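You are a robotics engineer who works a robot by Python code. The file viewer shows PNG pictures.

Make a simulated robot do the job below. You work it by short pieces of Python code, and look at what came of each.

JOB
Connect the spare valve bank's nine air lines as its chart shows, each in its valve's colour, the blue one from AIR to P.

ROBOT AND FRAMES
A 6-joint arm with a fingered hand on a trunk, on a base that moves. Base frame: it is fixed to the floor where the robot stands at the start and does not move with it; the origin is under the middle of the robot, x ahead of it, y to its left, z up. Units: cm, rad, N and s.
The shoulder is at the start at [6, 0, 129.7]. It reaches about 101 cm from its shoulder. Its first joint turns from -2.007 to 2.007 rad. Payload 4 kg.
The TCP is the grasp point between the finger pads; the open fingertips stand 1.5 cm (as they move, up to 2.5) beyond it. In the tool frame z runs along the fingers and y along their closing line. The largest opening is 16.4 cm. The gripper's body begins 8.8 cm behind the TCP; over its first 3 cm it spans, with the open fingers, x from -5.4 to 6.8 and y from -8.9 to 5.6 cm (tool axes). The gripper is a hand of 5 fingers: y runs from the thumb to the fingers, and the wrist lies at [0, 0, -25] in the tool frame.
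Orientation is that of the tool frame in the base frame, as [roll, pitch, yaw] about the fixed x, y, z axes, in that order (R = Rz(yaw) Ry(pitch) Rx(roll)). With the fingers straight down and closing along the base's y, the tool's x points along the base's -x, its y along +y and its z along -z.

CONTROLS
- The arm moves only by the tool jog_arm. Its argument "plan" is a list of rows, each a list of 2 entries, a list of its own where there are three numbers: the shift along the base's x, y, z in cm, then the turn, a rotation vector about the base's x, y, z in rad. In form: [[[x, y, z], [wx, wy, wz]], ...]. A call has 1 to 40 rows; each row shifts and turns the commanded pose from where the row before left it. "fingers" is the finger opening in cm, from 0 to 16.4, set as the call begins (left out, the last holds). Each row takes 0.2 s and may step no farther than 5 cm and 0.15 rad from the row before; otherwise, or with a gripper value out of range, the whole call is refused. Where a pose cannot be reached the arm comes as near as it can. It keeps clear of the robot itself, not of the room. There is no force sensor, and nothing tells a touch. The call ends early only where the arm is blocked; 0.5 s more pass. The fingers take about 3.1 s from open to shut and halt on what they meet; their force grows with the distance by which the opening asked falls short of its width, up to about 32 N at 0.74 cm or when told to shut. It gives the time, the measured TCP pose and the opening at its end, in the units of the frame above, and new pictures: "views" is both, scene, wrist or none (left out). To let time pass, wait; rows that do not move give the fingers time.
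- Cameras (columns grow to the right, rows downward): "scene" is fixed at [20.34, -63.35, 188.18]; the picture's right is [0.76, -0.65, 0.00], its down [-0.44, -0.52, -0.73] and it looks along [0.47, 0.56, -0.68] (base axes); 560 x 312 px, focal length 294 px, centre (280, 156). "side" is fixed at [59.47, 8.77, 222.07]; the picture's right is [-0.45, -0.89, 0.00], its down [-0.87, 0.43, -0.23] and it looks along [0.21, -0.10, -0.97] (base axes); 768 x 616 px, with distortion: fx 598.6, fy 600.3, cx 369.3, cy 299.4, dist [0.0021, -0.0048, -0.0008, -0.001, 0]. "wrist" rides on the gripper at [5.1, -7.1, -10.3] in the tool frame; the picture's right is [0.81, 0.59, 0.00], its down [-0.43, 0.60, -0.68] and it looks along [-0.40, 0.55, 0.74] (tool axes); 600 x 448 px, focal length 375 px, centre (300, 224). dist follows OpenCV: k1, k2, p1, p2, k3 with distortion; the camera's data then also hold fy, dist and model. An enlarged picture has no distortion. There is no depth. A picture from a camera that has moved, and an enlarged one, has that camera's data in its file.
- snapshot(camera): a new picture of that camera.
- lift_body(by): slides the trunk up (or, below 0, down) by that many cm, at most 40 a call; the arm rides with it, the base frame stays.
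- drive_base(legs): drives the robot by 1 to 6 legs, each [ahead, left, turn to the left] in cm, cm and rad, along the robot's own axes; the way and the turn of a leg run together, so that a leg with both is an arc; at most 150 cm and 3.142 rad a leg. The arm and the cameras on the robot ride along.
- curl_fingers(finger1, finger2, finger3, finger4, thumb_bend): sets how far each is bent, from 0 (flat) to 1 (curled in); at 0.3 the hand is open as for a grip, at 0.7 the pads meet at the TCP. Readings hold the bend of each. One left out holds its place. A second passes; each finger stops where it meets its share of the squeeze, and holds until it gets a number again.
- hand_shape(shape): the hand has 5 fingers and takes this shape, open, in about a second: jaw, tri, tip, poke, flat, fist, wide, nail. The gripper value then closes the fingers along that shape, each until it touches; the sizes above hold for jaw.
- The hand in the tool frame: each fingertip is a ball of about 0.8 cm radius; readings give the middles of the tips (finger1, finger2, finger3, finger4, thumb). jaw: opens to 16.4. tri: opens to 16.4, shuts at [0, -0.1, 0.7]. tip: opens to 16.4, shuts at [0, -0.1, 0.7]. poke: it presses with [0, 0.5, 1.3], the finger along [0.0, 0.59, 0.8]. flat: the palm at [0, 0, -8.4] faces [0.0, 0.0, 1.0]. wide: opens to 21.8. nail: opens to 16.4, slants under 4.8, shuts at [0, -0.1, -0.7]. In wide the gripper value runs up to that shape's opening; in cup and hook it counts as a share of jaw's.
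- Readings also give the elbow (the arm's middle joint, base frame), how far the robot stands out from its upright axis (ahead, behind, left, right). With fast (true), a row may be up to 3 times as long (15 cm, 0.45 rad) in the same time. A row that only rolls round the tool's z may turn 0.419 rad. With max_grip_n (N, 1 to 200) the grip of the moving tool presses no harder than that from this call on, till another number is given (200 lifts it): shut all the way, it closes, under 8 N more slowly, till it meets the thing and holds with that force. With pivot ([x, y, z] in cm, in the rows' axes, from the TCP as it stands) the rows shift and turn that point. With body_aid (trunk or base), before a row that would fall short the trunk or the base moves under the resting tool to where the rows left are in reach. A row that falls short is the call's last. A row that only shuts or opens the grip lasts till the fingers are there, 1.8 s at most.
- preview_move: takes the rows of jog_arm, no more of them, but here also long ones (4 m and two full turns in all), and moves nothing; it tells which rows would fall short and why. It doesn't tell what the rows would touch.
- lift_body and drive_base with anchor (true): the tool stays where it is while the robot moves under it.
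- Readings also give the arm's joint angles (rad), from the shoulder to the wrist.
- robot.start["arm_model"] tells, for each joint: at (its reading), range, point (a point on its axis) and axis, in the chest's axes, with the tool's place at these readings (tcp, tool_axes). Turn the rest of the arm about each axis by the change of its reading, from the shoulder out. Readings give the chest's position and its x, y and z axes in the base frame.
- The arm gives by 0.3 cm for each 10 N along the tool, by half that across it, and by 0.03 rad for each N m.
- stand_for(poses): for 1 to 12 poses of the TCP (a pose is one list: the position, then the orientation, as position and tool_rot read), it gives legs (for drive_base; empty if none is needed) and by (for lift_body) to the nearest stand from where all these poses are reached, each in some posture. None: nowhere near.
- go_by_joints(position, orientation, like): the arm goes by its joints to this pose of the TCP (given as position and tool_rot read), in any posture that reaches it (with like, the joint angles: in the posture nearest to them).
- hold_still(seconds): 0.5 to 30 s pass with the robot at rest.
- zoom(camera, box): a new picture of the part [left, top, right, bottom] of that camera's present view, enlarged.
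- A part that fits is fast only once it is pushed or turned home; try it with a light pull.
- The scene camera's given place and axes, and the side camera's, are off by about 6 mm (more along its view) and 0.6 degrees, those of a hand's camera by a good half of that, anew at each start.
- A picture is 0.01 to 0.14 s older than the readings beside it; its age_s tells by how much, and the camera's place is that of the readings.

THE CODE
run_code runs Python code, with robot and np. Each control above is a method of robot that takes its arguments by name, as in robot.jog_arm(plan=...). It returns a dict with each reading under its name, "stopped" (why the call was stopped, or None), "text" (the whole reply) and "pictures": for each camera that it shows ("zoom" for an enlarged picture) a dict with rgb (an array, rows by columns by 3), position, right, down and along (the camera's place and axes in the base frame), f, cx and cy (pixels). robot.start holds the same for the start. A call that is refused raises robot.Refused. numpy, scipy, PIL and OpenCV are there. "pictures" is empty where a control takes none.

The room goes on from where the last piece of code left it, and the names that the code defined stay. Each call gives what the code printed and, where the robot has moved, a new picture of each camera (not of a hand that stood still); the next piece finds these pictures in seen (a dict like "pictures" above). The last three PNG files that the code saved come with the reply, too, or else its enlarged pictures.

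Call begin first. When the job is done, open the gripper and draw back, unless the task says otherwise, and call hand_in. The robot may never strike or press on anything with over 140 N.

Request:
begin()

```text
The code runs in /workdir/runs/start0.
t: 0.0
position: [31.99, -36.65, 132.85]
tool_rot: [-3.139, -0.001, 3.141]
gripper_width: 16.42
shape: jaw
bend: [0.3, 0.3, 0.3, 0.3, 0.3]
fingertips: [[8.46, -2.74, 0.69], [5.28, 7.29, 0.67], [-5.35, 7.29, 0.71], [-8.51, -2.8, 0.71], [0.05, -8.96, 0.78]]
joint angles: [0.956, 0.028, 0.0, 1.813, 0.0, 1.302, -2.527]
elbow: [8.78, -3.99, 164.95]
trunk travel left (down, up): [-82.5, 16.5]
robot x, y, heading: [0.04, -0.14, -0.001]
stands out: [41.6, 30.8, 30.8, 46.5]
chest position: [0.03, 0.06, 129.64]
chest axes: [[1.0, 0.0, -0.0004], [0.0, 1.0, 0.0002], [0.0004, -0.0002, 1.0]]
at 0 s; pictures: scene, wrist, side
```

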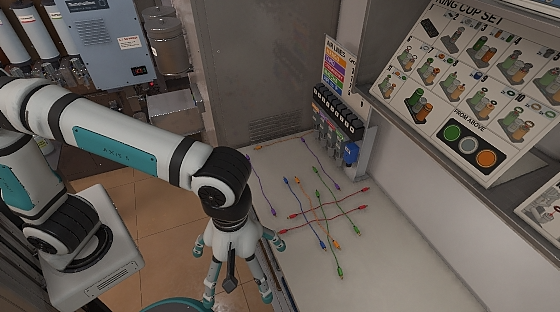

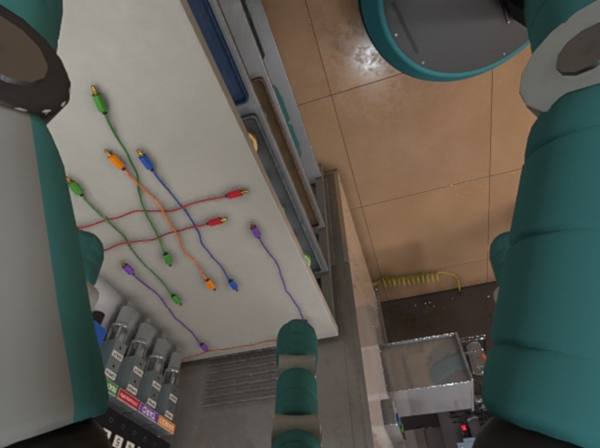

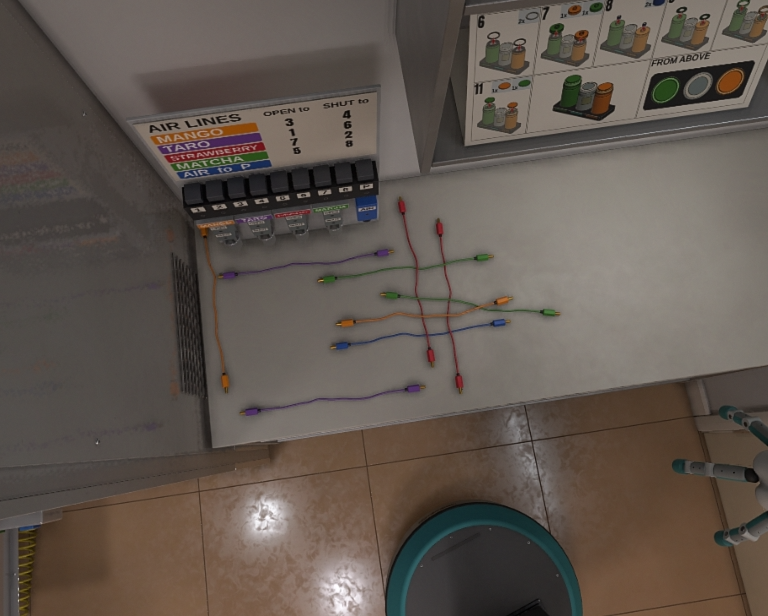

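```python
import numpy as np, json
from PIL import Image
print(robot.start.keys())
print(robot.start['arm_model'])
for k,v in robot.start['pictures'].items():
    print(k,{a:b for a,b in v.items() if a!='rgb'})
r=robot.zoom(camera='side',box=[120,70,400,280])
Image.fromarray(r['pictures']['zoom']['rgb']).save('z1.png')
print({a:b for a,b in r['pictures']['zoom'].items() if a!='rgb'}, r['pictures']['zoom']['rgb'].shape)
r=robot.zoom(camera='scene',box=[290,25,400,185])
Image.fromarray(r['pictures']['zoom']['rgb']).save('z2.png')
r=robot.zoom(camera='side',box=[180,180,580,440])
Image.fromarray(r['pictures']['zoom']['rgb']).save('z3.png')
```

```text
dict_keys(['stopped', 'text', 't', 'position', 'tool_rot', 'gripper_width', 'shape', 'bend', 'fingertips', 'joint angles', 'elbow', 'trunk travel left (down, up)', 'robot x, y, heading', 'stands out', 'chest position', 'chest axes', 'pictures', 'arm_model'])
{'at': [0.95557, 0.02705, 0.0, 1.8127, -0.00017, 1.30184, -2.52636], 'range': [[-1.95477, 1.95477], [-0.31416, 2.70526], [0.0, 0.0], [0.03491, 2.56563], [-2.86234, 2.86234], [-1.41372, 1.41372], [-3.00197, 3.00197]], 'point': [[5.95, 0.02, -9.96], [5.95, 0.02, 0.04], [6.11, -0.21, 10.61], [8.73, -3.93, 35.19], [16.53, -14.96, 35.52], [31.82, -36.61, 28.22], [31.83, -36.61, 21.22]], 'axis': [[0.0004, -0.0002, -1.0], [0.8167, 0.5771, 0.0002], [0.0, 0.0, 0.0], [0.8167, 0.5771, 0.0002], [0.5564, -0.7873, -0.2655], [0.8167, 0.5771, 0.0001], [0.0003, -0.0001, -1.0]], 'slides': [False, False, False, False, False, False, False], 'tcp': [31.83, -36.61, 3.22], 'tool_axes': [[-1.0, 0.0, -0.0003], [0.0, 1.0, -0.0001], [0.0003, -0.0001, -1.0]]}
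scene {'position': array([ 20.34, -63.35, 188.18]), 'right': array([ 0.7637, -0.6456,  0.    ]), 'down': array([-0.4408, -0.5215, -0.7306]), 'along': array([ 0.4717,  0.558 , -0.6828]), 'f': 294.2, 'cx': 280.0, 'cy': 156.0, 'age_s': 0.049}
wrist {'position': array([ 26.79, -43.65, 143.09]), 'right': array([-8.080e-01,  5.891e-01,  1.000e-04]), 'down': array([0.4331, 0.5938, 0.6782]), 'along': array([ 0.3994,  0.5481, -0.7349]), 'f': 374.8, 'cx': 300.0, 'cy': 224.0, 'age_s': 0.052}
side {'position': array([ 59.47,   8.77, 222.07]), 'right': array([-0.4468, -0.8946,  0.    ]), 'down': array([-0.8699,  0.4344, -0.2338]), 'along': array([ 0.2091, -0.1044, -0.9723]), 'f': 598.6, 'cx': 369.3, 'cy': 299.4, 'fy': 600.3, 'dist': array([ 0.0021, -0.0048, -0.0008, -0.001 ,  0.    ]), 'model': 'radial', 'age_s': 0.026}
{'position': array([ 59.47,   8.77, 222.07]), 'right': array([-0.4468, -0.8946,  0.    ]), 'down': array([-0.8699,  0.4344, -0.2338]), 'along': array([ 0.2091, -0.1044, -0.9723]), 'f': 1643.8, 'cx': 683.5, 'cy': 647.2, 'age_s': 0.026} (614, 768, 3)
at 0 s; pictures: z1.png, z2.png, z3.png
```

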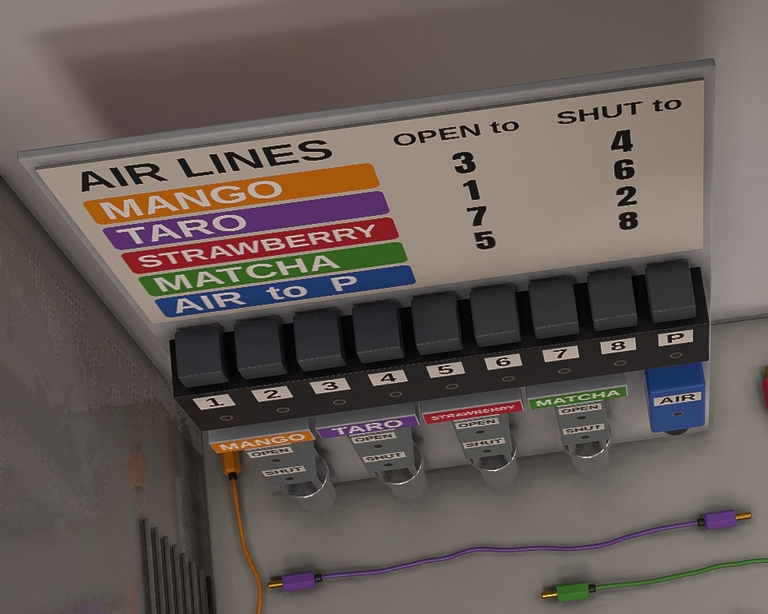

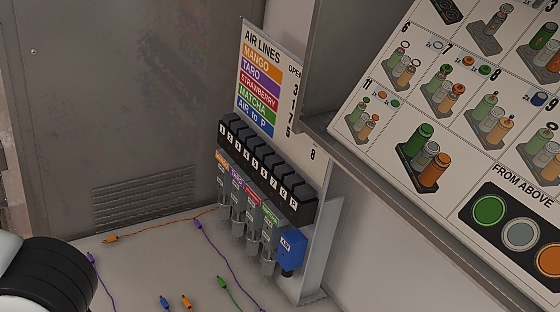

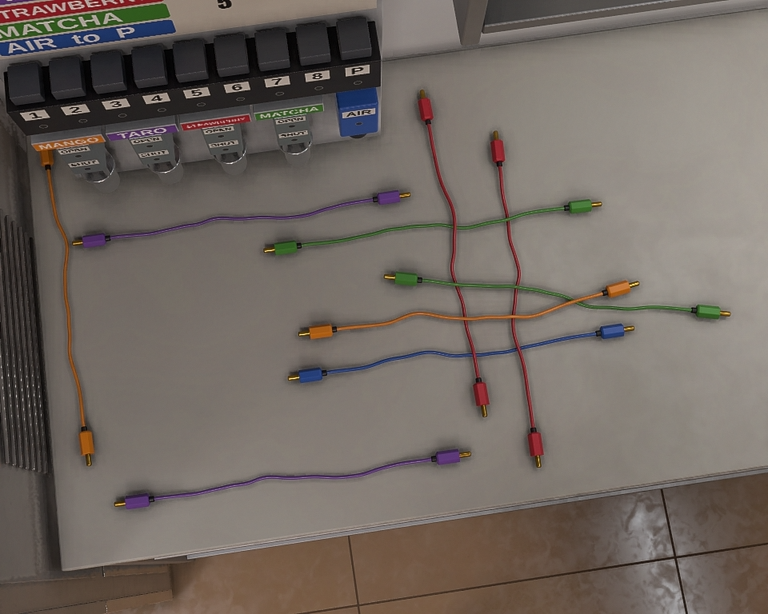

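```python
import cv2
def cam(p): return {a:b for a,b in p.items() if a!='rgb'}
def ray(c,u,v):
    fy=c.get('fy',c['f'])
    x=(u-c['cx'])/c['f']; y=(v-c['cy'])/fy
    if 'dist' in c and c['dist'] is not None:
        pt=cv2.undistortPoints(np.array([[[u,v]]],float),np.array([[c['f'],0,c['cx']],[0,fy,c['cy']],[0,0,1]]),np.array(c['dist']))
        x,y=pt[0,0]
    d=x*np.array(c['right'])+y*np.array(c['down'])+np.array(c['along'])
    return np.array(c['position'],float),d/np.linalg.norm(d)
def proj(c,P):
    d=np.array(P,float)-np.array(c['position'])
    z=d@np.array(c['along'])
    return np.array([c['cx']+c['f']*(d@np.array(c['right']))/z, c['cy']+c.get('fy',c['f'])*(d@np.array(c['down']))/z]).T
def tri(obs):
    A=np.zeros((3,3));b=np.zeros(3);rs=[]
    for c,u,v in obs:
        o,d=ray(c,u,v);M=np.eye(3)-np.outer(d,d);A+=M;b+=M@o;rs.append((o,d))
    P=np.linalg.solve(A,b)
    return P,[round(float(np.linalg.norm(np.cross(P-o,d))),2) for o,d in rs]
def onz(c,u,v,z):
    o,d=ray(c,u,v);return o+d*(z-o[2])/d[2]
Z={}
def zoom(name,camera,box,save=True):
    r=robot.zoom(camera=camera,box=box);p=r['pictures']['zoom'];Z[name]=p
    if save: Image.fromarray(p['rgb']).save(name+'.png')
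    return p
zoom('a1','side',[170,150,300,254])
zoom('a2','scene',[295,80,395,180])
zoom('a3','scene',[230,130,390,290])
for k in Z: print(k,cam(Z[k]),Z[k]['rgb'].shape)
```

```text
a1 {'position': array([ 59.47,   8.77, 222.07]), 'right': array([-0.4468, -0.8946,  0.    ]), 'down': array([-0.8699,  0.4344, -0.2338]), 'along': array([ 0.2091, -0.1044, -0.9723]), 'f': 3542.5, 'cx': 1177.6, 'cy': 881.0, 'age_s': 0.026} (614, 768, 3)
a2 {'position': array([ 20.34, -63.35, 188.18]), 'right': array([ 0.7637, -0.6456,  0.    ]), 'down': array([-0.4408, -0.5215, -0.7306]), 'along': array([ 0.4717,  0.558 , -0.6828]), 'f': 918.0, 'cx': 77.2, 'cy': 237.1, 'age_s': 0.049} (312, 560, 3)
a3 {'position': array([ 20.34, -63.35, 188.18]), 'right': array([ 0.7637, -0.6456,  0.    ]), 'down': array([-0.4408, -0.5215, -0.7306]), 'along': array([ 0.4717,  0.558 , -0.6828]), 'f': 573.7, 'cx': 221.5, 'cy': 50.7, 'age_s': 0.049} (312, 560, 3)
at 0 s; pictures: a1.png, a2.png, a3.png
```

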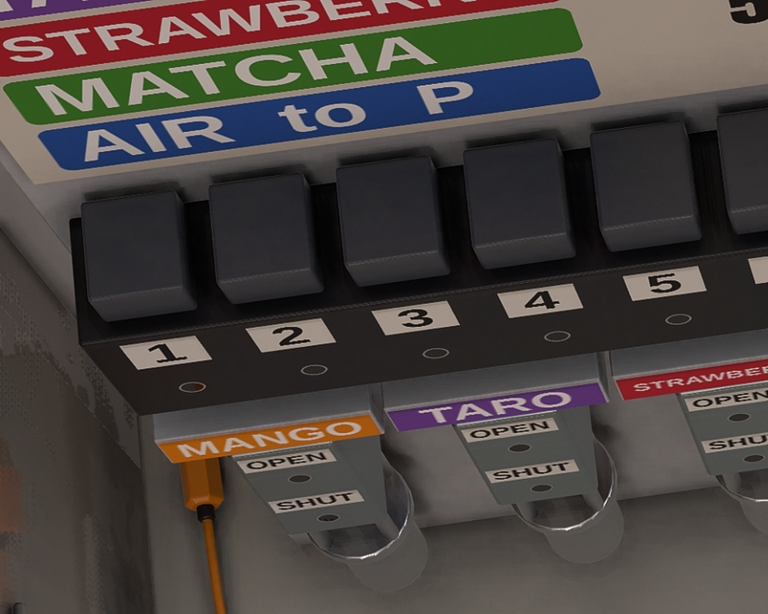

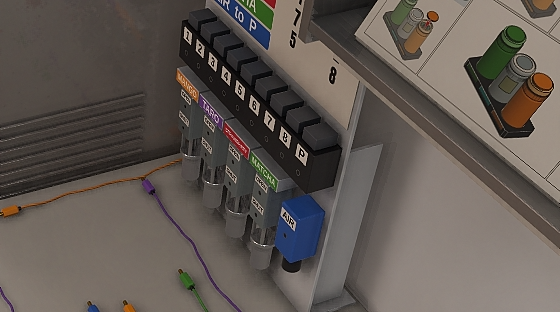

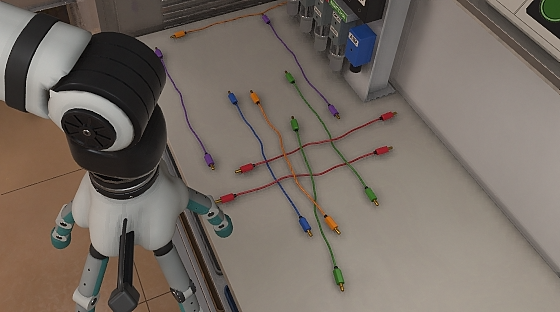

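```python
zoom('z3','side',[180,180,580,440],False);zoom('z1','side',[120,70,400,280],False)
s=Z['z3'];a=Z['a3']
pairs={'purpleA_R':((389,198),(335,111)),'purpleA_L':((93,241),(266,18)),'greenA_L':((285,248),(290,76)),'greenA_R':((580,206),(371,194)),
'red1_far':((424,107),(387,117)),'red1_near':((481,394),(246,168)),'red2_far':((497,148),(382,151)),'red2_near':((535,443),(228,198)),
'greenB_L':((405,279),(295,125)),'greenB_R':((707,312),(339,275)),'orB_L':((320,331),(254,98)),'orB_R':((620,288),(330,223)),
'blue_L':((310,375),(233,99)),'blue_R':((611,331),(305,225)),'purB_R':((449,457),(209,160)),'orA_near':((86,442),(179,34))}
for k,(p,q) in pairs.items():
    P,e=tri([(s,*p),(a,*q)]);print(k,P.round(1),e)
s=Z['z1'];a=Z['a2']
for k,(p,q) in {'1':((226,418),(185,53)),'8':((620,363),(282,158)),'P':((676,355),(299,173)),'AIR':((678,413),(284,237)),'L1':((213,403),(188,37)),'LP':((674,338),(302,154)),'LAIR':((677,398),(289,218))}.items():
    P,e=tri([(s,*p),(a,*q)]);print(k,P.round(1),e)
```

```text
purpleA_R [ 97.  -13.5  87.3] [0.07, 0.07]
purpleA_L [108.1  21.3  87.2] [0.19, 0.19]
greenA_L [96.7  0.8 88. ] [0.17, 0.17]
greenA_R [ 85.2 -33.5  88.4] [0.25, 0.25]
red1_far [105.3 -22.6  87.2] [0.54, 0.54]
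red1_near [ 70.4 -12.2  87.7] [0.1, 0.1]
red2_far [ 96.3 -28.1  87.7] [0.52, 0.52]
red2_near [ 62.7 -15.2  87.7] [0.04, 0.04]
greenB_L [ 86.9 -10.6  87.4] [0.13, 0.13]
greenB_R [ 67.1 -40.6  88.9] [0.02, 0.02]
orB_L [85.6  1.5 87.3] [0.29, 0.29]
orB_R [ 74.  -32.7  88.7] [0.34, 0.34]
blue_L [81.6  4.8 87. ] [0.08, 0.08]
blue_R [ 70.2 -29.5  87.9] [0.1, 0.1]
purB_R [65.7 -5.5 87.6] [0.02, 0.02]
orA_near [86.1 31.8 86.8] [0.19, 0.19]
1 [111.8  18.7 113.1] [0.42, 0.42]
8 [103.1  -7.9 113.1] [0.41, 0.41]
P [101.8 -11.7 113.6] [0.33, 0.33]
AIR [101.7 -11.7 102.5] [0.48, 0.48]
L1 [112.1  18.8 115.7] [0.31, 0.31]
LP [101.8 -11.6 116.6] [0.34, 0.34]
LAIR [101.7 -11.7 105.9] [0.32, 0.32]
at 0 s; pictures: 008_zoom.png, 009_zoom.png
```

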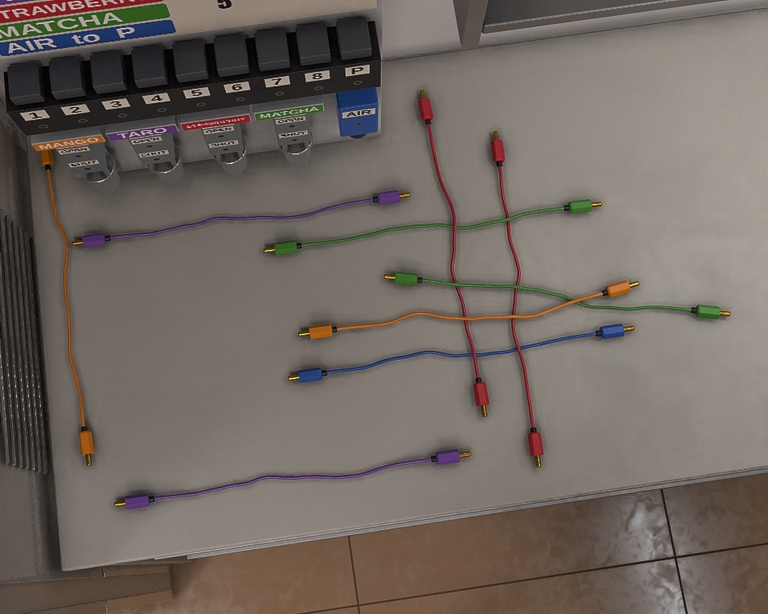

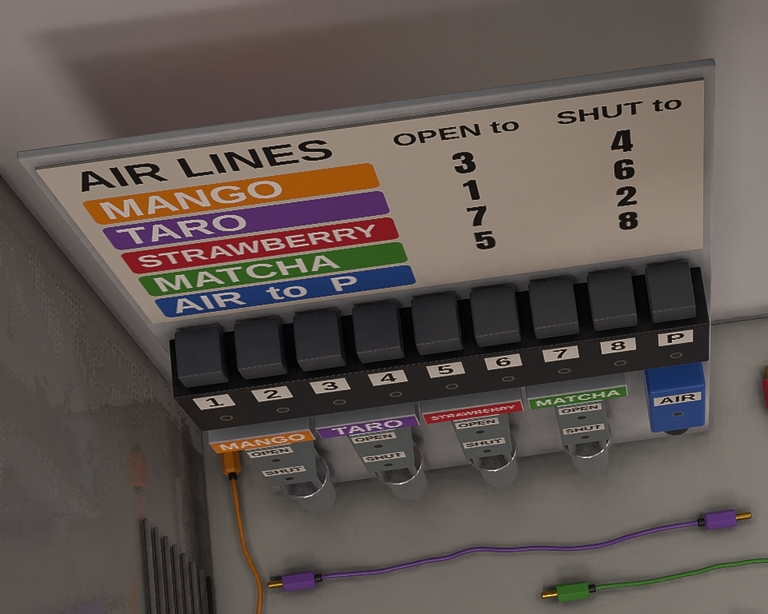

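```python
def show(r,keys=('t','position','tool_rot','gripper_width','bend','fingertips','stopped')):
    print({k:r.get(k) for k in keys})
Z0=[[0,0,0],[0,0,0]]
r=robot.jog_arm(plan=[[[2.5,1,0],[0,0,0]]]*8)
show(r)
ims=[]
for sh in ['tip','tri','nail','jaw']:
    r=robot.hand_shape(shape=sh);print(sh);show(r,('gripper_width','bend','fingertips'))
    for w in [4,1.7]:
        r=robot.jog_arm(plan=[Z0]*10,fingers=w,views='both');show(r,('gripper_width','bend','fingertips'))
    ims.append((r['pictures']['scene']['rgb'],r['pictures']['wrist']['rgb']))
Image.fromarray(np.vstack([np.hstack([ims[0][0],ims[1][0]]),np.hstack([ims[2][0],ims[3][0]])])).save('s.png')
Image.fromarray(np.vstack([np.hstack([ims[0][1],ims[1][1]]),np.hstack([ims[2][1],ims[3][1]])])).save('w.png')
```

```text
{'t': 2.8, 'position': [52.02, -28.78, 132.9], 'tool_rot': [-3.139, -0.002, 3.141], 'gripper_width': 16.42, 'bend': [0.3, 0.3, 0.3, 0.3, 0.3], 'fingertips': [[8.46, -2.74, 0.69], [5.28, 7.29, 0.67], [-5.35, 7.29, 0.71], [-8.51, -2.8, 0.71], [0.05, -8.96, 0.78]], 'stopped': None}
tip
{'gripper_width': 16.42, 'bend': [0.0, 0.3, 0.3, 0.0, 0.26], 'fingertips': [[11.23, -3.63, -1.01], [5.28, 7.29, 0.67], [-5.35, 7.29, 0.71], [-11.15, -3.59, -0.91], [0.05, -8.96, 0.78]]}
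{'gripper_width': 4.03, 'bend': [0.0, 0.61, 0.61, 0.0, 0.6], 'fingertips': [[11.3, -3.58, -1.09], [1.57, 2.19, 0.58], [-1.61, 2.24, 0.68], [-11.29, -3.68, -1.09], [-0.01, -2.76, 0.6]]}
{'gripper_width': 1.68, 'bend': [0.0, 0.66, 0.66, 0.01, 0.66], 'fingertips': [[11.3, -3.58, -1.09], [1.0, 1.22, 0.67], [-0.96, 1.32, 0.75], [-10.98, -3.56, -0.79], [-0.05, -1.66, 0.68]]}
tri
{'gripper_width': 15.77, 'bend': [0.0, 0.31, 0.31, 0.0, 0.31], 'fingertips': [[11.3, -3.58, -1.09], [5.2, 7.17, 0.78], [-5.19, 7.07, 0.74], [-10.98, -3.56, -0.79], [0.0, -9.02, 0.72]]}
{'gripper_width': 4.04, 'bend': [0.0, 0.6, 0.6, 0.0, 0.6], 'fingertips': [[11.3, -3.58, -1.09], [1.63, 2.31, 0.61], [-1.59, 2.24, 0.64], [-11.14, -3.6, -0.89], [-0.05, -2.87, 0.71]]}
{'gripper_width': 1.61, 'bend': [0.0, 0.66, 0.66, 0.0, 0.66], 'fingertips': [[11.21, -3.75, -1.09], [1.0, 1.33, 0.65], [-1.0, 1.32, 0.66], [-11.14, -3.6, -0.89], [0.01, -1.56, 0.66]]}
nail
{'gripper_width': 15.85, 'bend': [0.0, 0.31, 0.31, 0.0, 0.32], 'fingertips': [[11.21, -3.75, -1.09], [5.21, 7.1, 0.81], [-5.18, 7.07, 0.66], [-11.14, -3.6, -0.89], [-0.03, -8.86, 0.67]]}
{'gripper_width': 3.9, 'bend': [0.0, 0.65, 0.66, 0.0, 0.54], 'fingertips': [[11.29, -3.73, -1.13], [1.7, 2.36, -0.7], [-1.57, 2.25, -0.74], [-11.06, -3.52, -0.79], [0.05, -2.78, -0.74]]}
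{'gripper_width': 1.75, 'bend': [0.01, 0.72, 0.72, 0.0, 0.6], 'fingertips': [[10.95, -3.58, -0.84], [0.99, 1.28, -0.78], [-0.96, 1.33, -0.77], [-11.24, -3.62, -1.03], [0.05, -1.59, -0.86]]}
jaw
{'gripper_width': 15.79, 'bend': [0.31, 0.31, 0.31, 0.31, 0.32], 'fingertips': [[8.45, -2.75, 0.81], [5.14, 7.08, 0.77], [-5.2, 7.16, 0.64], [-8.37, -2.74, 0.86], [-0.05, -8.81, 0.69]]}
{'gripper_width': 4.09, 'bend': [0.61, 0.6, 0.6, 0.6, 0.6], 'fingertips': [[2.63, -0.84, 0.61], [1.58, 2.31, 0.69], [-1.57, 2.31, 0.75], [-2.74, -0.89, 0.54], [-0.03, -2.75, 0.65]]}
{'gripper_width': 1.69, 'bend': [0.66, 0.66, 0.66, 0.66, 0.66], 'fingertips': [[1.47, -0.47, 0.65], [1.1, 1.27, 0.62], [-1.04, 1.37, 0.65], [-1.67, -0.48, 0.66], [-0.03, -1.72, 0.7]]}
at 37 s; pictures: scene, wrist, side, s.png, w.png
```

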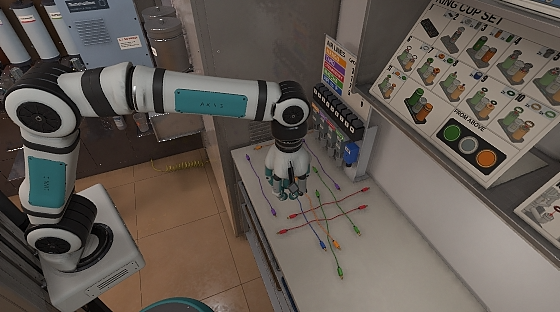

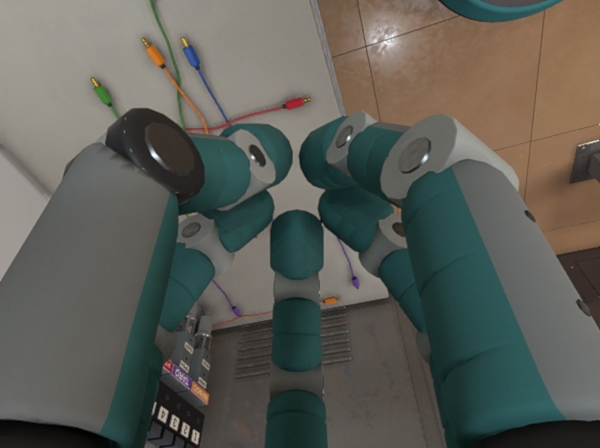

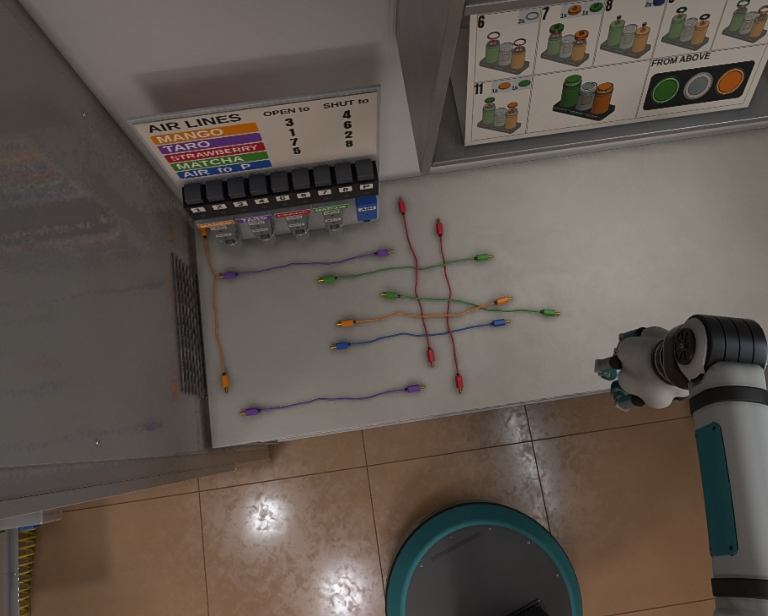

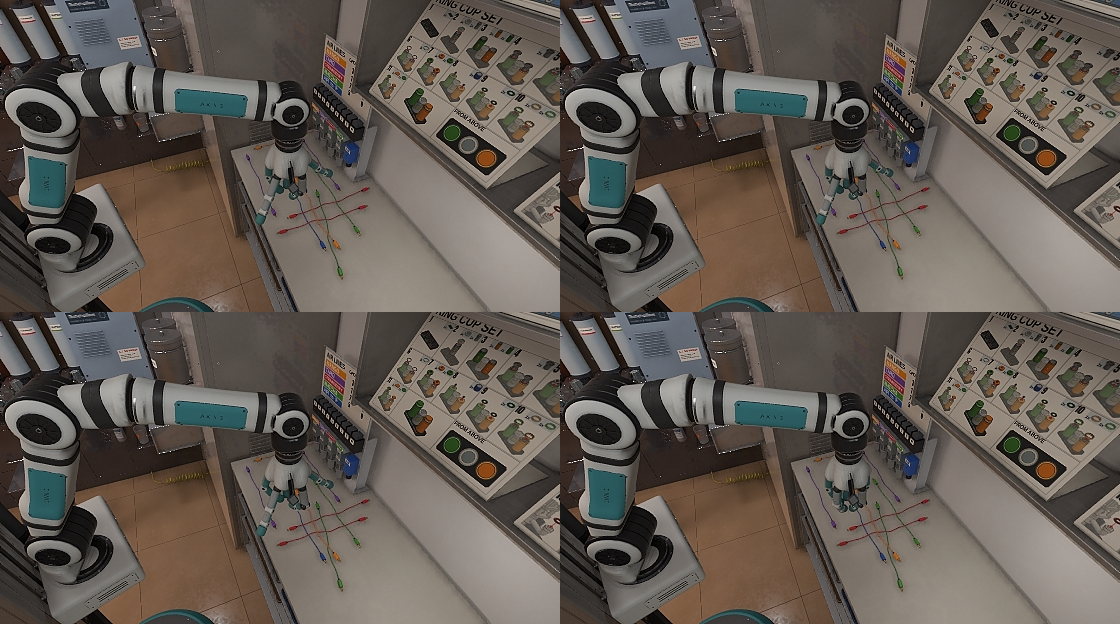

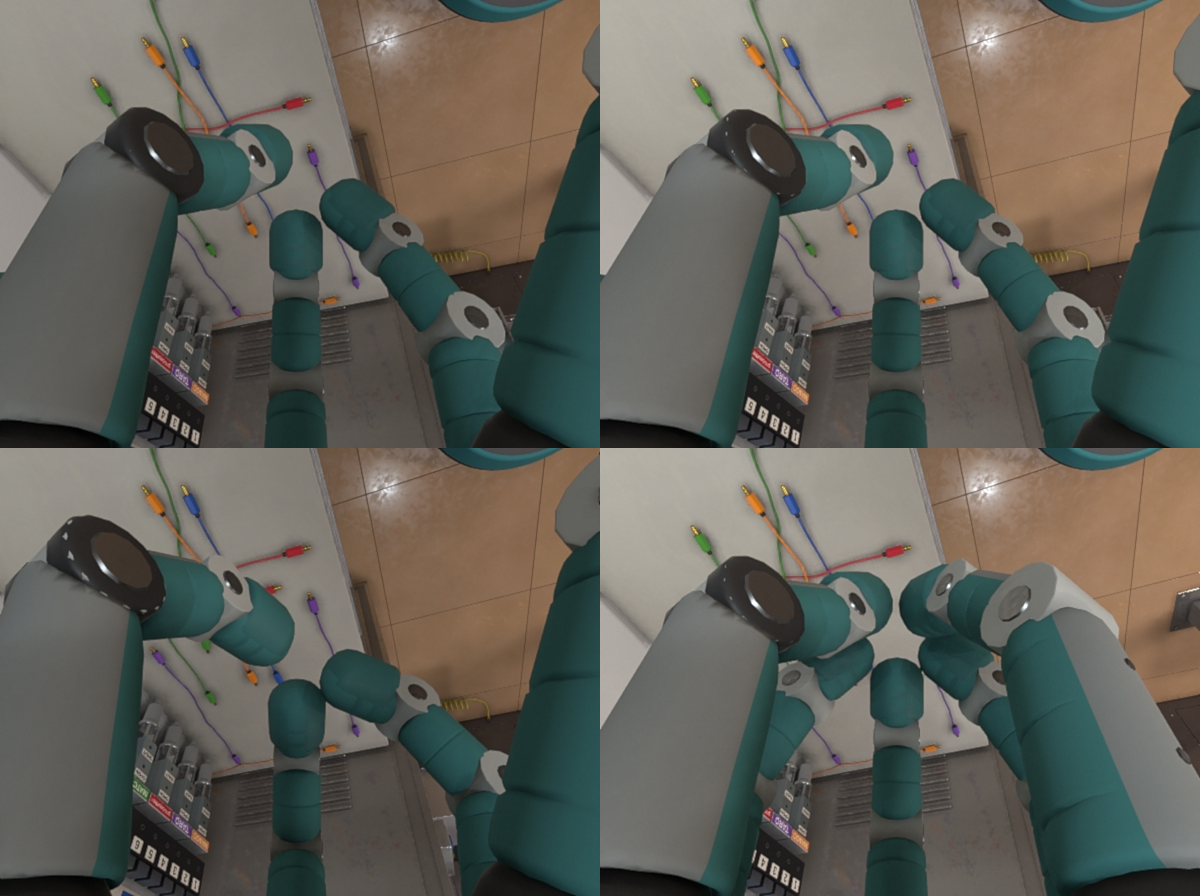

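```python
import time
robot.hand_shape(shape='jaw')
ims=[];ims2=[]
for b in [0.0,0.15,0.3,0.5,0.6,0.7,0.8,0.9,1.0]:
    r=robot.curl_fingers(finger1=0.1,finger2=b,finger3=0.1,finger4=0.1,thumb_bend=0.1)
    r=robot.hold_still(seconds=1.0)
    t=np.array(r['fingertips'][1]);print(b,r['bend'],t,'rho',round(t[0]*.588+t[1]*.809,2))
    if b>=0.5:
        ims.append(robot.snapshot(camera='wrist')['pictures']['wrist']['rgb'])
        ims2.append(robot.zoom(camera='scene',box=[230,130,350,230])['pictures']['zoom']['rgb'])
Image.fromarray(np.vstack([np.hstack(ims[:3]),np.hstack(ims[3:])])).save('w.png')
Image.fromarray(np.vstack([np.hstack(ims2[:3]),np.hstack(ims2[3:])])).save('s.png')
```

```text
0.0 [0.1, 0.02, 0.1, 0.1, 0.0] [ 6.9   9.57 -1.09] rho 11.8
0.15 [0.1, 0.15, 0.1, 0.1, 0.0] [ 6.36  8.83 -0.38] rho 10.88
0.3 [0.1, 0.3, 0.1, 0.1, 0.0] [5.32 7.34 0.55] rho 9.07
0.5 [0.1, 0.5, 0.1, 0.1, 0.22] [2.91 3.96 0.71] rho 4.91
0.6 [0.1, 0.6, 0.1, 0.1, 0.3] [1.67 2.32 0.76] rho 2.86
0.7 [0.1, 0.7, 0.1, 0.1, 0.31] [0.44 0.76 0.63] rho 0.87
0.8 [0.1, 0.8, 0.1, 0.1, 0.29] [-0.45 -0.58 -0.91] rho -0.73
0.9 [0.1, 0.9, 0.1, 0.1, 0.28] [-1.08 -1.47 -2.74] rho -1.82
1.0 [0.1, 1.0, 0.1, 0.1, 0.23] [-1.26 -1.78 -4.71] rho -2.18
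at 57 s; pictures: scene, wrist, side, w.png, s.png
```

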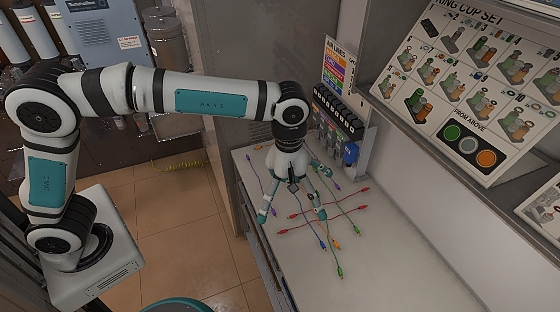

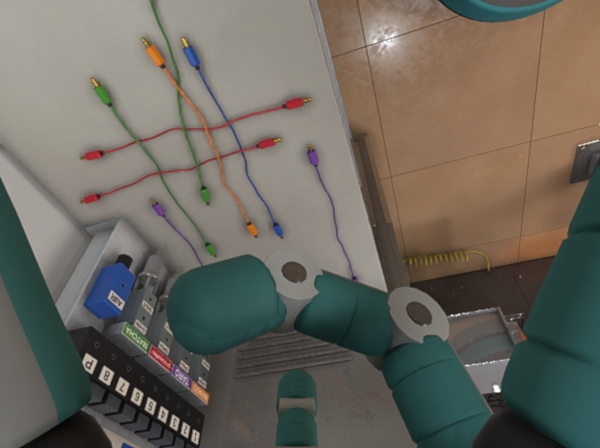

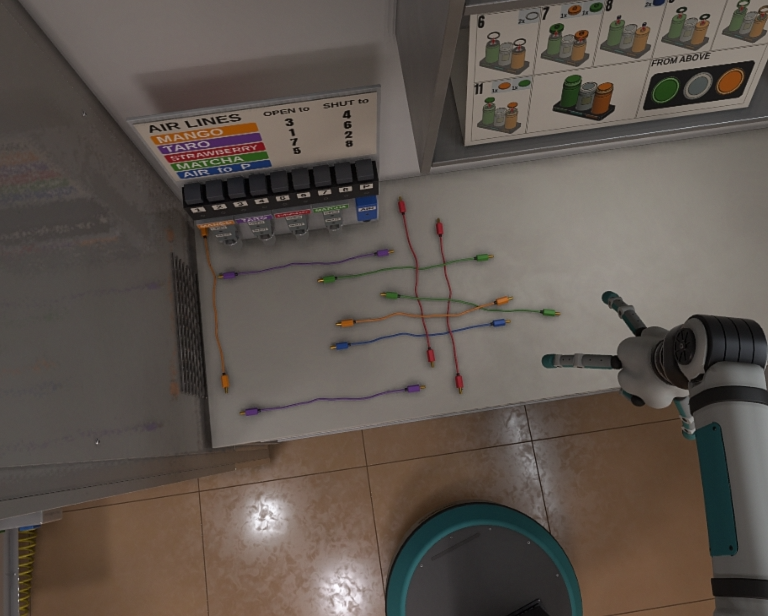

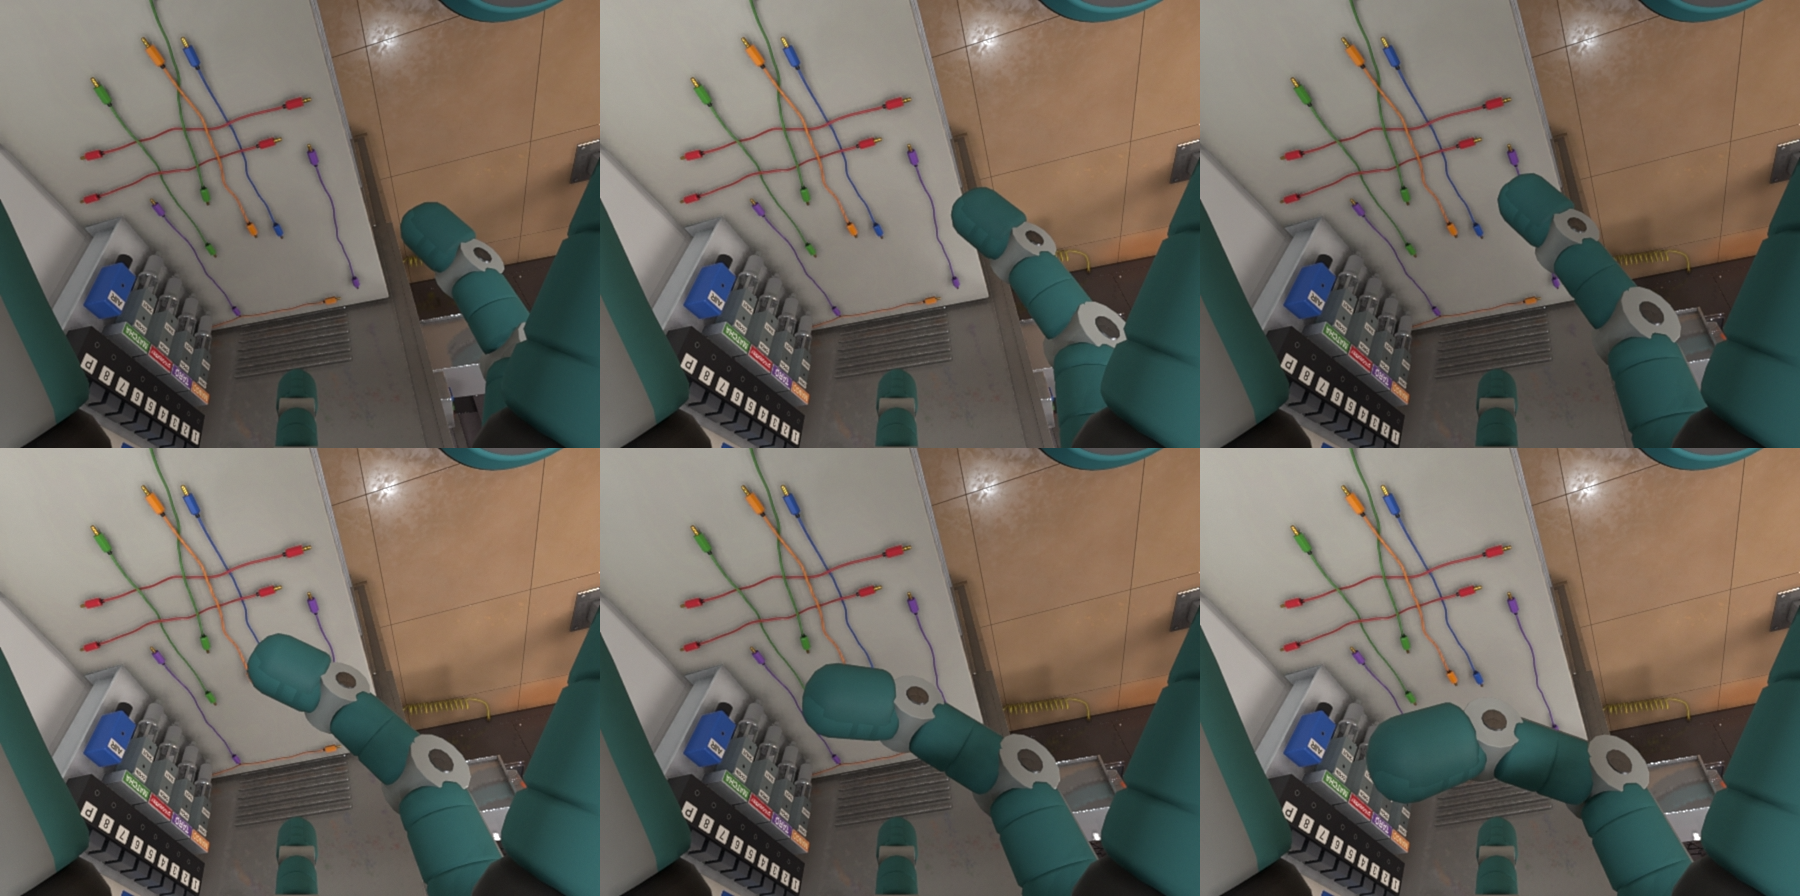

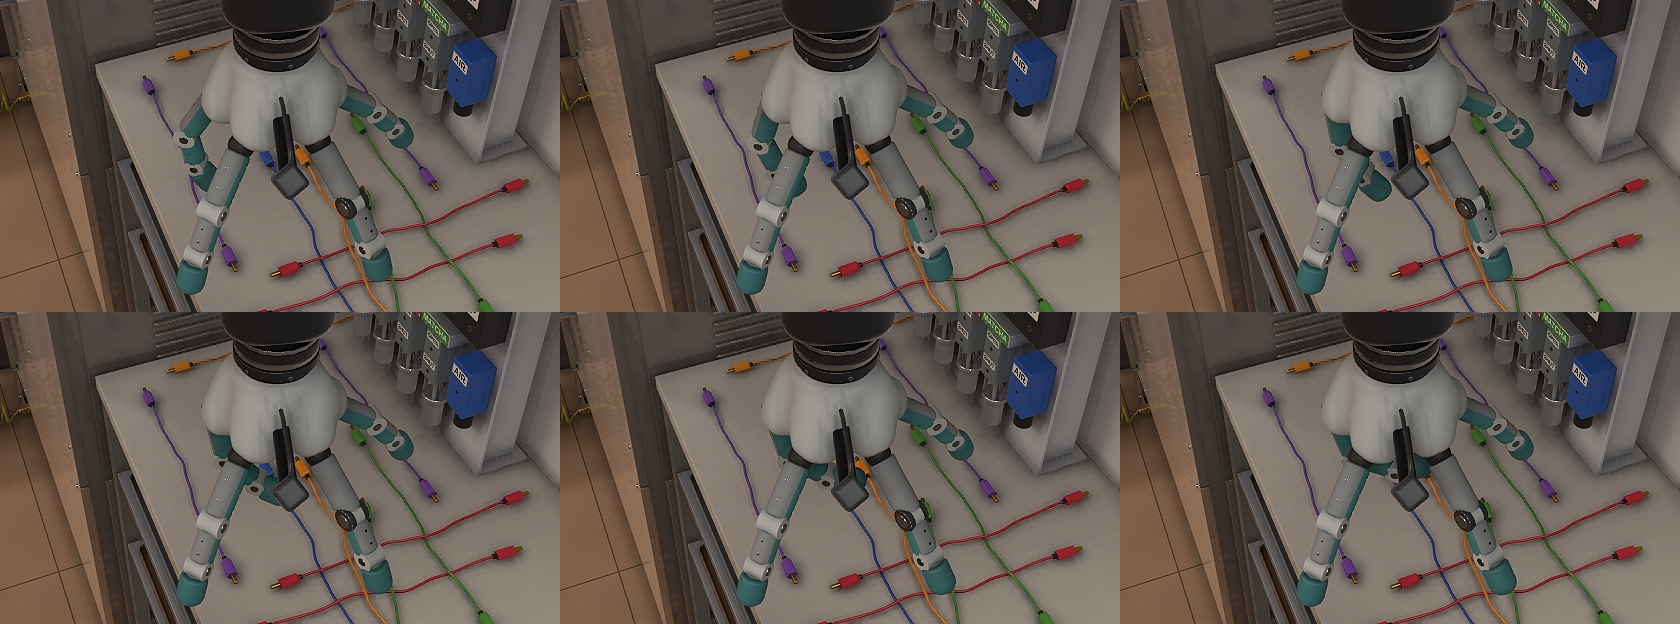

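```python
from scipy.spatial.transform import Rotation as Rot
from scipy.optimize import least_squares
np.set_printoptions(suppress=True,precision=3,linewidth=160)
YAW=-0.318
def Rz(a): return Rot.from_euler('z',a).as_matrix()
RB=Rz(YAW)
def toB(P): return np.array(P,float)@RB
def toW(p): return np.array(p,float)@RB.T
sd=robot.start['pictures']['side'];sc=robot.start['pictures']['scene']
for nm,uv in {'front-left corner':(211,447),'front right':(700,380),'wall':(197,250),'wall2':(205,380),'back':(410,177),'back2':(760,128)}.items():
    print(nm,toB(onz(sd,*uv,86.6)).round(1))
for k,(p,q) in pairs.items():
    P,e=tri([(Z['z3'],*p),(Z['a3'],*q)]);print(k,toB(P).round(1))
print('sock1',toB([111.8,18.7,113.1]),'P',toB([101.8,-11.7,113.6]))
CW=dict(position=np.array([5.1,-7.1,-10.3]),right=np.array([.809,.588,0]),down=np.array([-.433,.595,-.678]),along=np.array([-.399,.549,.735]),f=374.8,cx=300,cy=224)
e=np.array([.588,.809,0]);m=np.array([.809,-.588,0])
for nm,uv in {'DIP.6':(437,240),'PIP.6':(507,326),'DIP.7':(377,224),'PIP.7':(452,314),'DIP.8':(345,232),'PIP.8':(441,316),'DIP1':(294,272),'PIP1':(419,314)}.items():
    o,d=ray(CW,*uv);t=(0.9-o@m)/(d@m);P=o+t*d;print(nm,round(P@e,2),round(P[2],2))
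r=robot.curl_fingers(finger1=0.6,finger2=1,finger3=0.6,finger4=1,thumb_bend=1)
r=robot.hold_still(seconds=2);show(r)
zoom('h1','scene',[250,130,330,220]);
```

```text
front-left corner [58.1 61.4 86.6]
front right [ 56.7 -49.   86.6]
wall [103.8  60.9  86.6]
wall2 [72.9 61.5 86.6]
back [114.9   7.9  86.6]
back2 [115.3 -80.9  86.6]
purpleA_R [96.3 17.5 87.3]
purpleA_L [96.  54.  87.2]
greenA_L [91.6 30.9 88. ]
greenA_R [91.4 -5.2 88.4]
red1_far [107.1  11.5  87.2]
red1_near [70.7 10.4 87.7]
red2_far [100.3   3.4  87.7]
red2_near [64.3  5.1 87.7]
greenB_L [85.8 17.1 87.4]
greenB_R [ 76.4 -17.6  88.9]
orB_L [80.8 28.2 87.3]
orB_R [80.5 -7.9 88.7]
blue_L [76. 30. 87.]
blue_R [75.9 -6.1 87.9]
purB_R [64.1 15.3 87.6]
orA_near [71.9 57.1 86.8]
sock1 [100.348  52.719 113.1  ] P [100.354  20.716 113.6  ]
DIP.6 4.71 -1.01
PIP.6 6.11 -4.18
DIP.7 2.4 -0.96
PIP.7 4.24 -4.15
DIP.8 1.16 -1.75
PIP.8 3.83 -4.3
DIP1 -0.51 -3.82
PIP1 3.11 -4.38
{'t': 60.0, 'position': [51.96, -28.85, 132.91], 'tool_rot': [-3.139, -0.002, 3.141], 'gripper_width': 3.52, 'bend': [0.6, 1.0, 0.6, 0.79, 0.89], 'fingertips': [[2.65, -0.88, 0.69], [-1.49, -1.42, -4.98], [-1.68, 2.3, 0.73], [0.02, 0.2, -1.16], [0.06, 2.02, -2.45]], 'stopped': None}
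at 60 s; pictures: scene, wrist, side, h1.png
```

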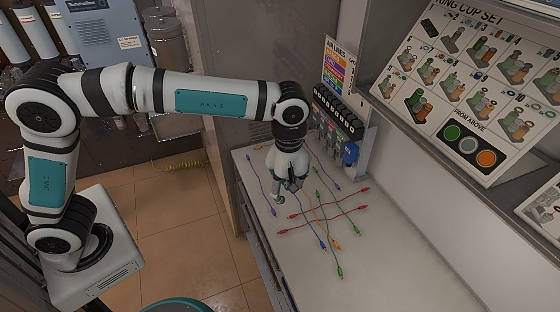

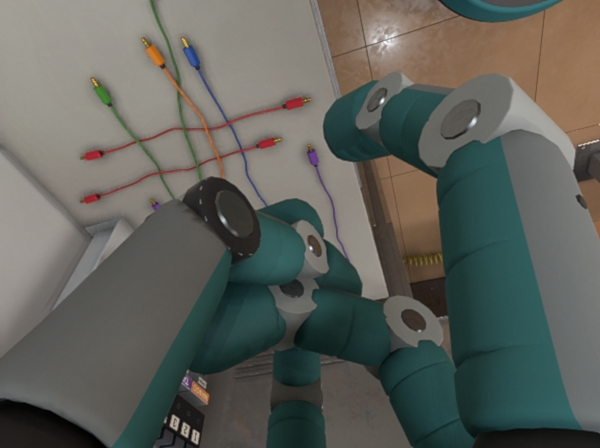

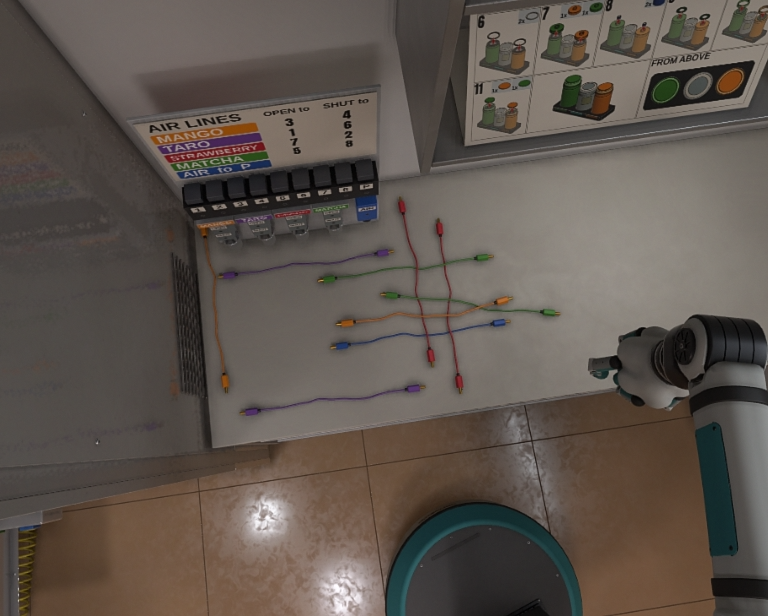

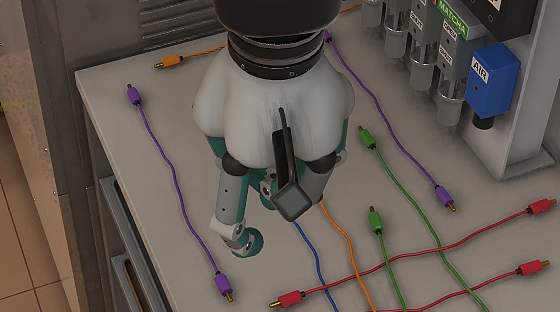

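```python
FN=['finger1','finger2','finger3','finger4','thumb_bend']
def curl(*b,wait=0):
    r=robot.curl_fingers(**{k:v for k,v in zip(FN,b) if v is not None})
    if wait: r=robot.hold_still(seconds=wait)
    return r
def pf(r,tag=''): print(tag,r['bend'],r['fingertips'])
ims=[]
def snapw(): ims.append(robot.snapshot(camera='wrist')['pictures']['wrist']['rgb'])
pf(curl(.5,.5,.5,.5,.5,wait=1))
pf(curl(None,None,None,1,1,wait=1),'f4+th');snapw()
pf(curl(None,1,None,None,None,wait=1),'then f2');snapw()
pf(curl(.5,.5,.5,.5,.5,wait=1))
pf(curl(None,None,None,None,1,wait=1),'th')
pf(curl(None,None,None,1,None,wait=1),'then f4');snapw()
pf(curl(None,1,None,None,None,wait=1),'then f2');snapw()
pf(curl(.5,.5,.5,.5,.5,wait=1))
pf(curl(None,1,None,None,None,wait=1),'f2')
pf(curl(None,None,None,1,None,wait=1),'then f4')
pf(curl(None,None,None,None,1,wait=1),'then th');snapw()
pf(curl(.5,.5,.5,.5,.5,wait=1))
robot.hand_shape(shape='fist');pf(robot.hold_still(seconds=2),'fist');snapw()
robot.hand_shape(shape='jaw');robot.hold_still(seconds=1)
robot.hand_shape(shape='poke');pf(robot.hold_still(seconds=2),'poke')
robot.hand_shape(shape='jaw');robot.hold_still(seconds=1)
def grid(ims,n,name):
    h=max(i.shape[0] for i in ims);w=max(i.shape[1] for i in ims)
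    rows=(len(ims)+n-1)//n;G=np.zeros((rows*h,n*w,3),np.uint8)
    for k,i in enumerate(ims): G[(k//n)*h:(k//n)*h+i.shape[0],(k%n)*w:(k%n)*w+i.shape[1]]=i
    Image.fromarray(G).save(name)
grid(ims,3,'w.png')
```

```text
[0.5, 0.5, 0.5, 0.5, 0.5] [[4.66, -1.45, 0.71], [2.7, 3.95, 0.61], [-2.8, 3.95, 0.71], [-4.59, -1.5, 0.7], [-0.06, -4.94, 0.54]]
f4+th [0.5, 0.5, 0.5, 0.89, 1.0] [[4.66, -1.45, 0.71], [2.91, 3.86, 0.67], [-2.8, 3.95, 0.71], [1.2, 0.4, -2.81], [-0.04, 2.98, -4.62]]
then f2 [0.5, 0.8, 0.5, 0.91, 1.0] [[4.66, -1.45, 0.71], [0.05, -0.1, -1.23], [-2.8, 3.95, 0.71], [1.41, 0.54, -3.09], [-0.05, 3.13, -4.74]]
 [0.5, 0.5, 0.5, 0.5, 0.5] [[4.66, -1.45, 0.71], [2.86, 4.05, 0.73], [-2.8, 3.95, 0.71], [-4.73, -1.42, 0.58], [0.06, -4.94, 0.6]]
th [0.5, 0.5, 0.5, 0.5, 1.0] [[4.66, -1.45, 0.71], [2.86, 4.05, 0.73], [-2.8, 3.95, 0.71], [-4.73, -1.42, 0.58], [-0.05, 2.81, -3.99]]
then f4 [0.5, 0.5, 0.5, 0.9, 1.0] [[4.66, -1.45, 0.71], [2.86, 4.05, 0.73], [-2.8, 3.95, 0.71], [1.37, 0.47, -2.92], [0.02, 2.99, -4.6]]
then f2 [0.5, 0.8, 0.5, 0.91, 1.0] [[4.66, -1.45, 0.71], [0.07, -0.2, -1.32], [-2.8, 3.95, 0.71], [1.44, 0.55, -3.09], [0.11, 3.14, -4.77]]
 [0.5, 0.5, 0.5, 0.5, 0.5] [[4.66, -1.45, 0.71], [2.91, 4.02, 0.7], [-2.8, 3.95, 0.71], [-4.69, -1.55, 0.68], [0.0, -4.85, 0.73]]
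f2 [0.5, 1.0, 0.5, 0.5, 0.5] [[4.66, -1.45, 0.71], [-1.1, -1.73, -4.61], [-2.8, 3.95, 0.71], [-4.69, -1.55, 0.68], [0.0, -4.85, 0.73]]
then f4 [0.5, 1.0, 0.5, 0.9, 0.5] [[4.66, -1.45, 0.71], [-1.33, -1.82, -5.29], [-2.8, 3.95, 0.71], [1.49, 0.41, -2.77], [0.0, -4.85, 0.73]]
then th [0.5, 1.0, 0.5, 0.91, 0.82] [[4.66, -1.45, 0.71], [-1.51, -1.69, -5.53], [-2.8, 3.95, 0.71], [1.47, 1.06, -3.11], [0.0, 1.13, -1.36]]
 [0.5, 0.53, 0.5, 0.5, 0.5] [[4.66, -1.45, 0.71], [2.44, 3.38, 0.73], [-2.8, 3.95, 0.71], [-4.56, -1.52, 0.59], [0.0, -4.87, 0.69]]
fist [0.8, 0.8, 0.81, 0.84, 0.97] [[0.0, 0.07, -1.28], [-0.72, 0.59, -1.45], [-0.41, -1.45, -1.25], [1.49, -1.52, -1.9], [0.09, 1.76, -3.3]]
poke [0.75, 0.75, 0.75, 0.76, 0.84] [[2.6, -0.84, -3.28], [1.61, 2.26, -3.21], [-1.57, 2.34, -3.17], [-2.51, -0.92, -3.23], [-0.02, 0.01, 0.66]]
at 98 s; pictures: scene, wrist, side, w.png
```

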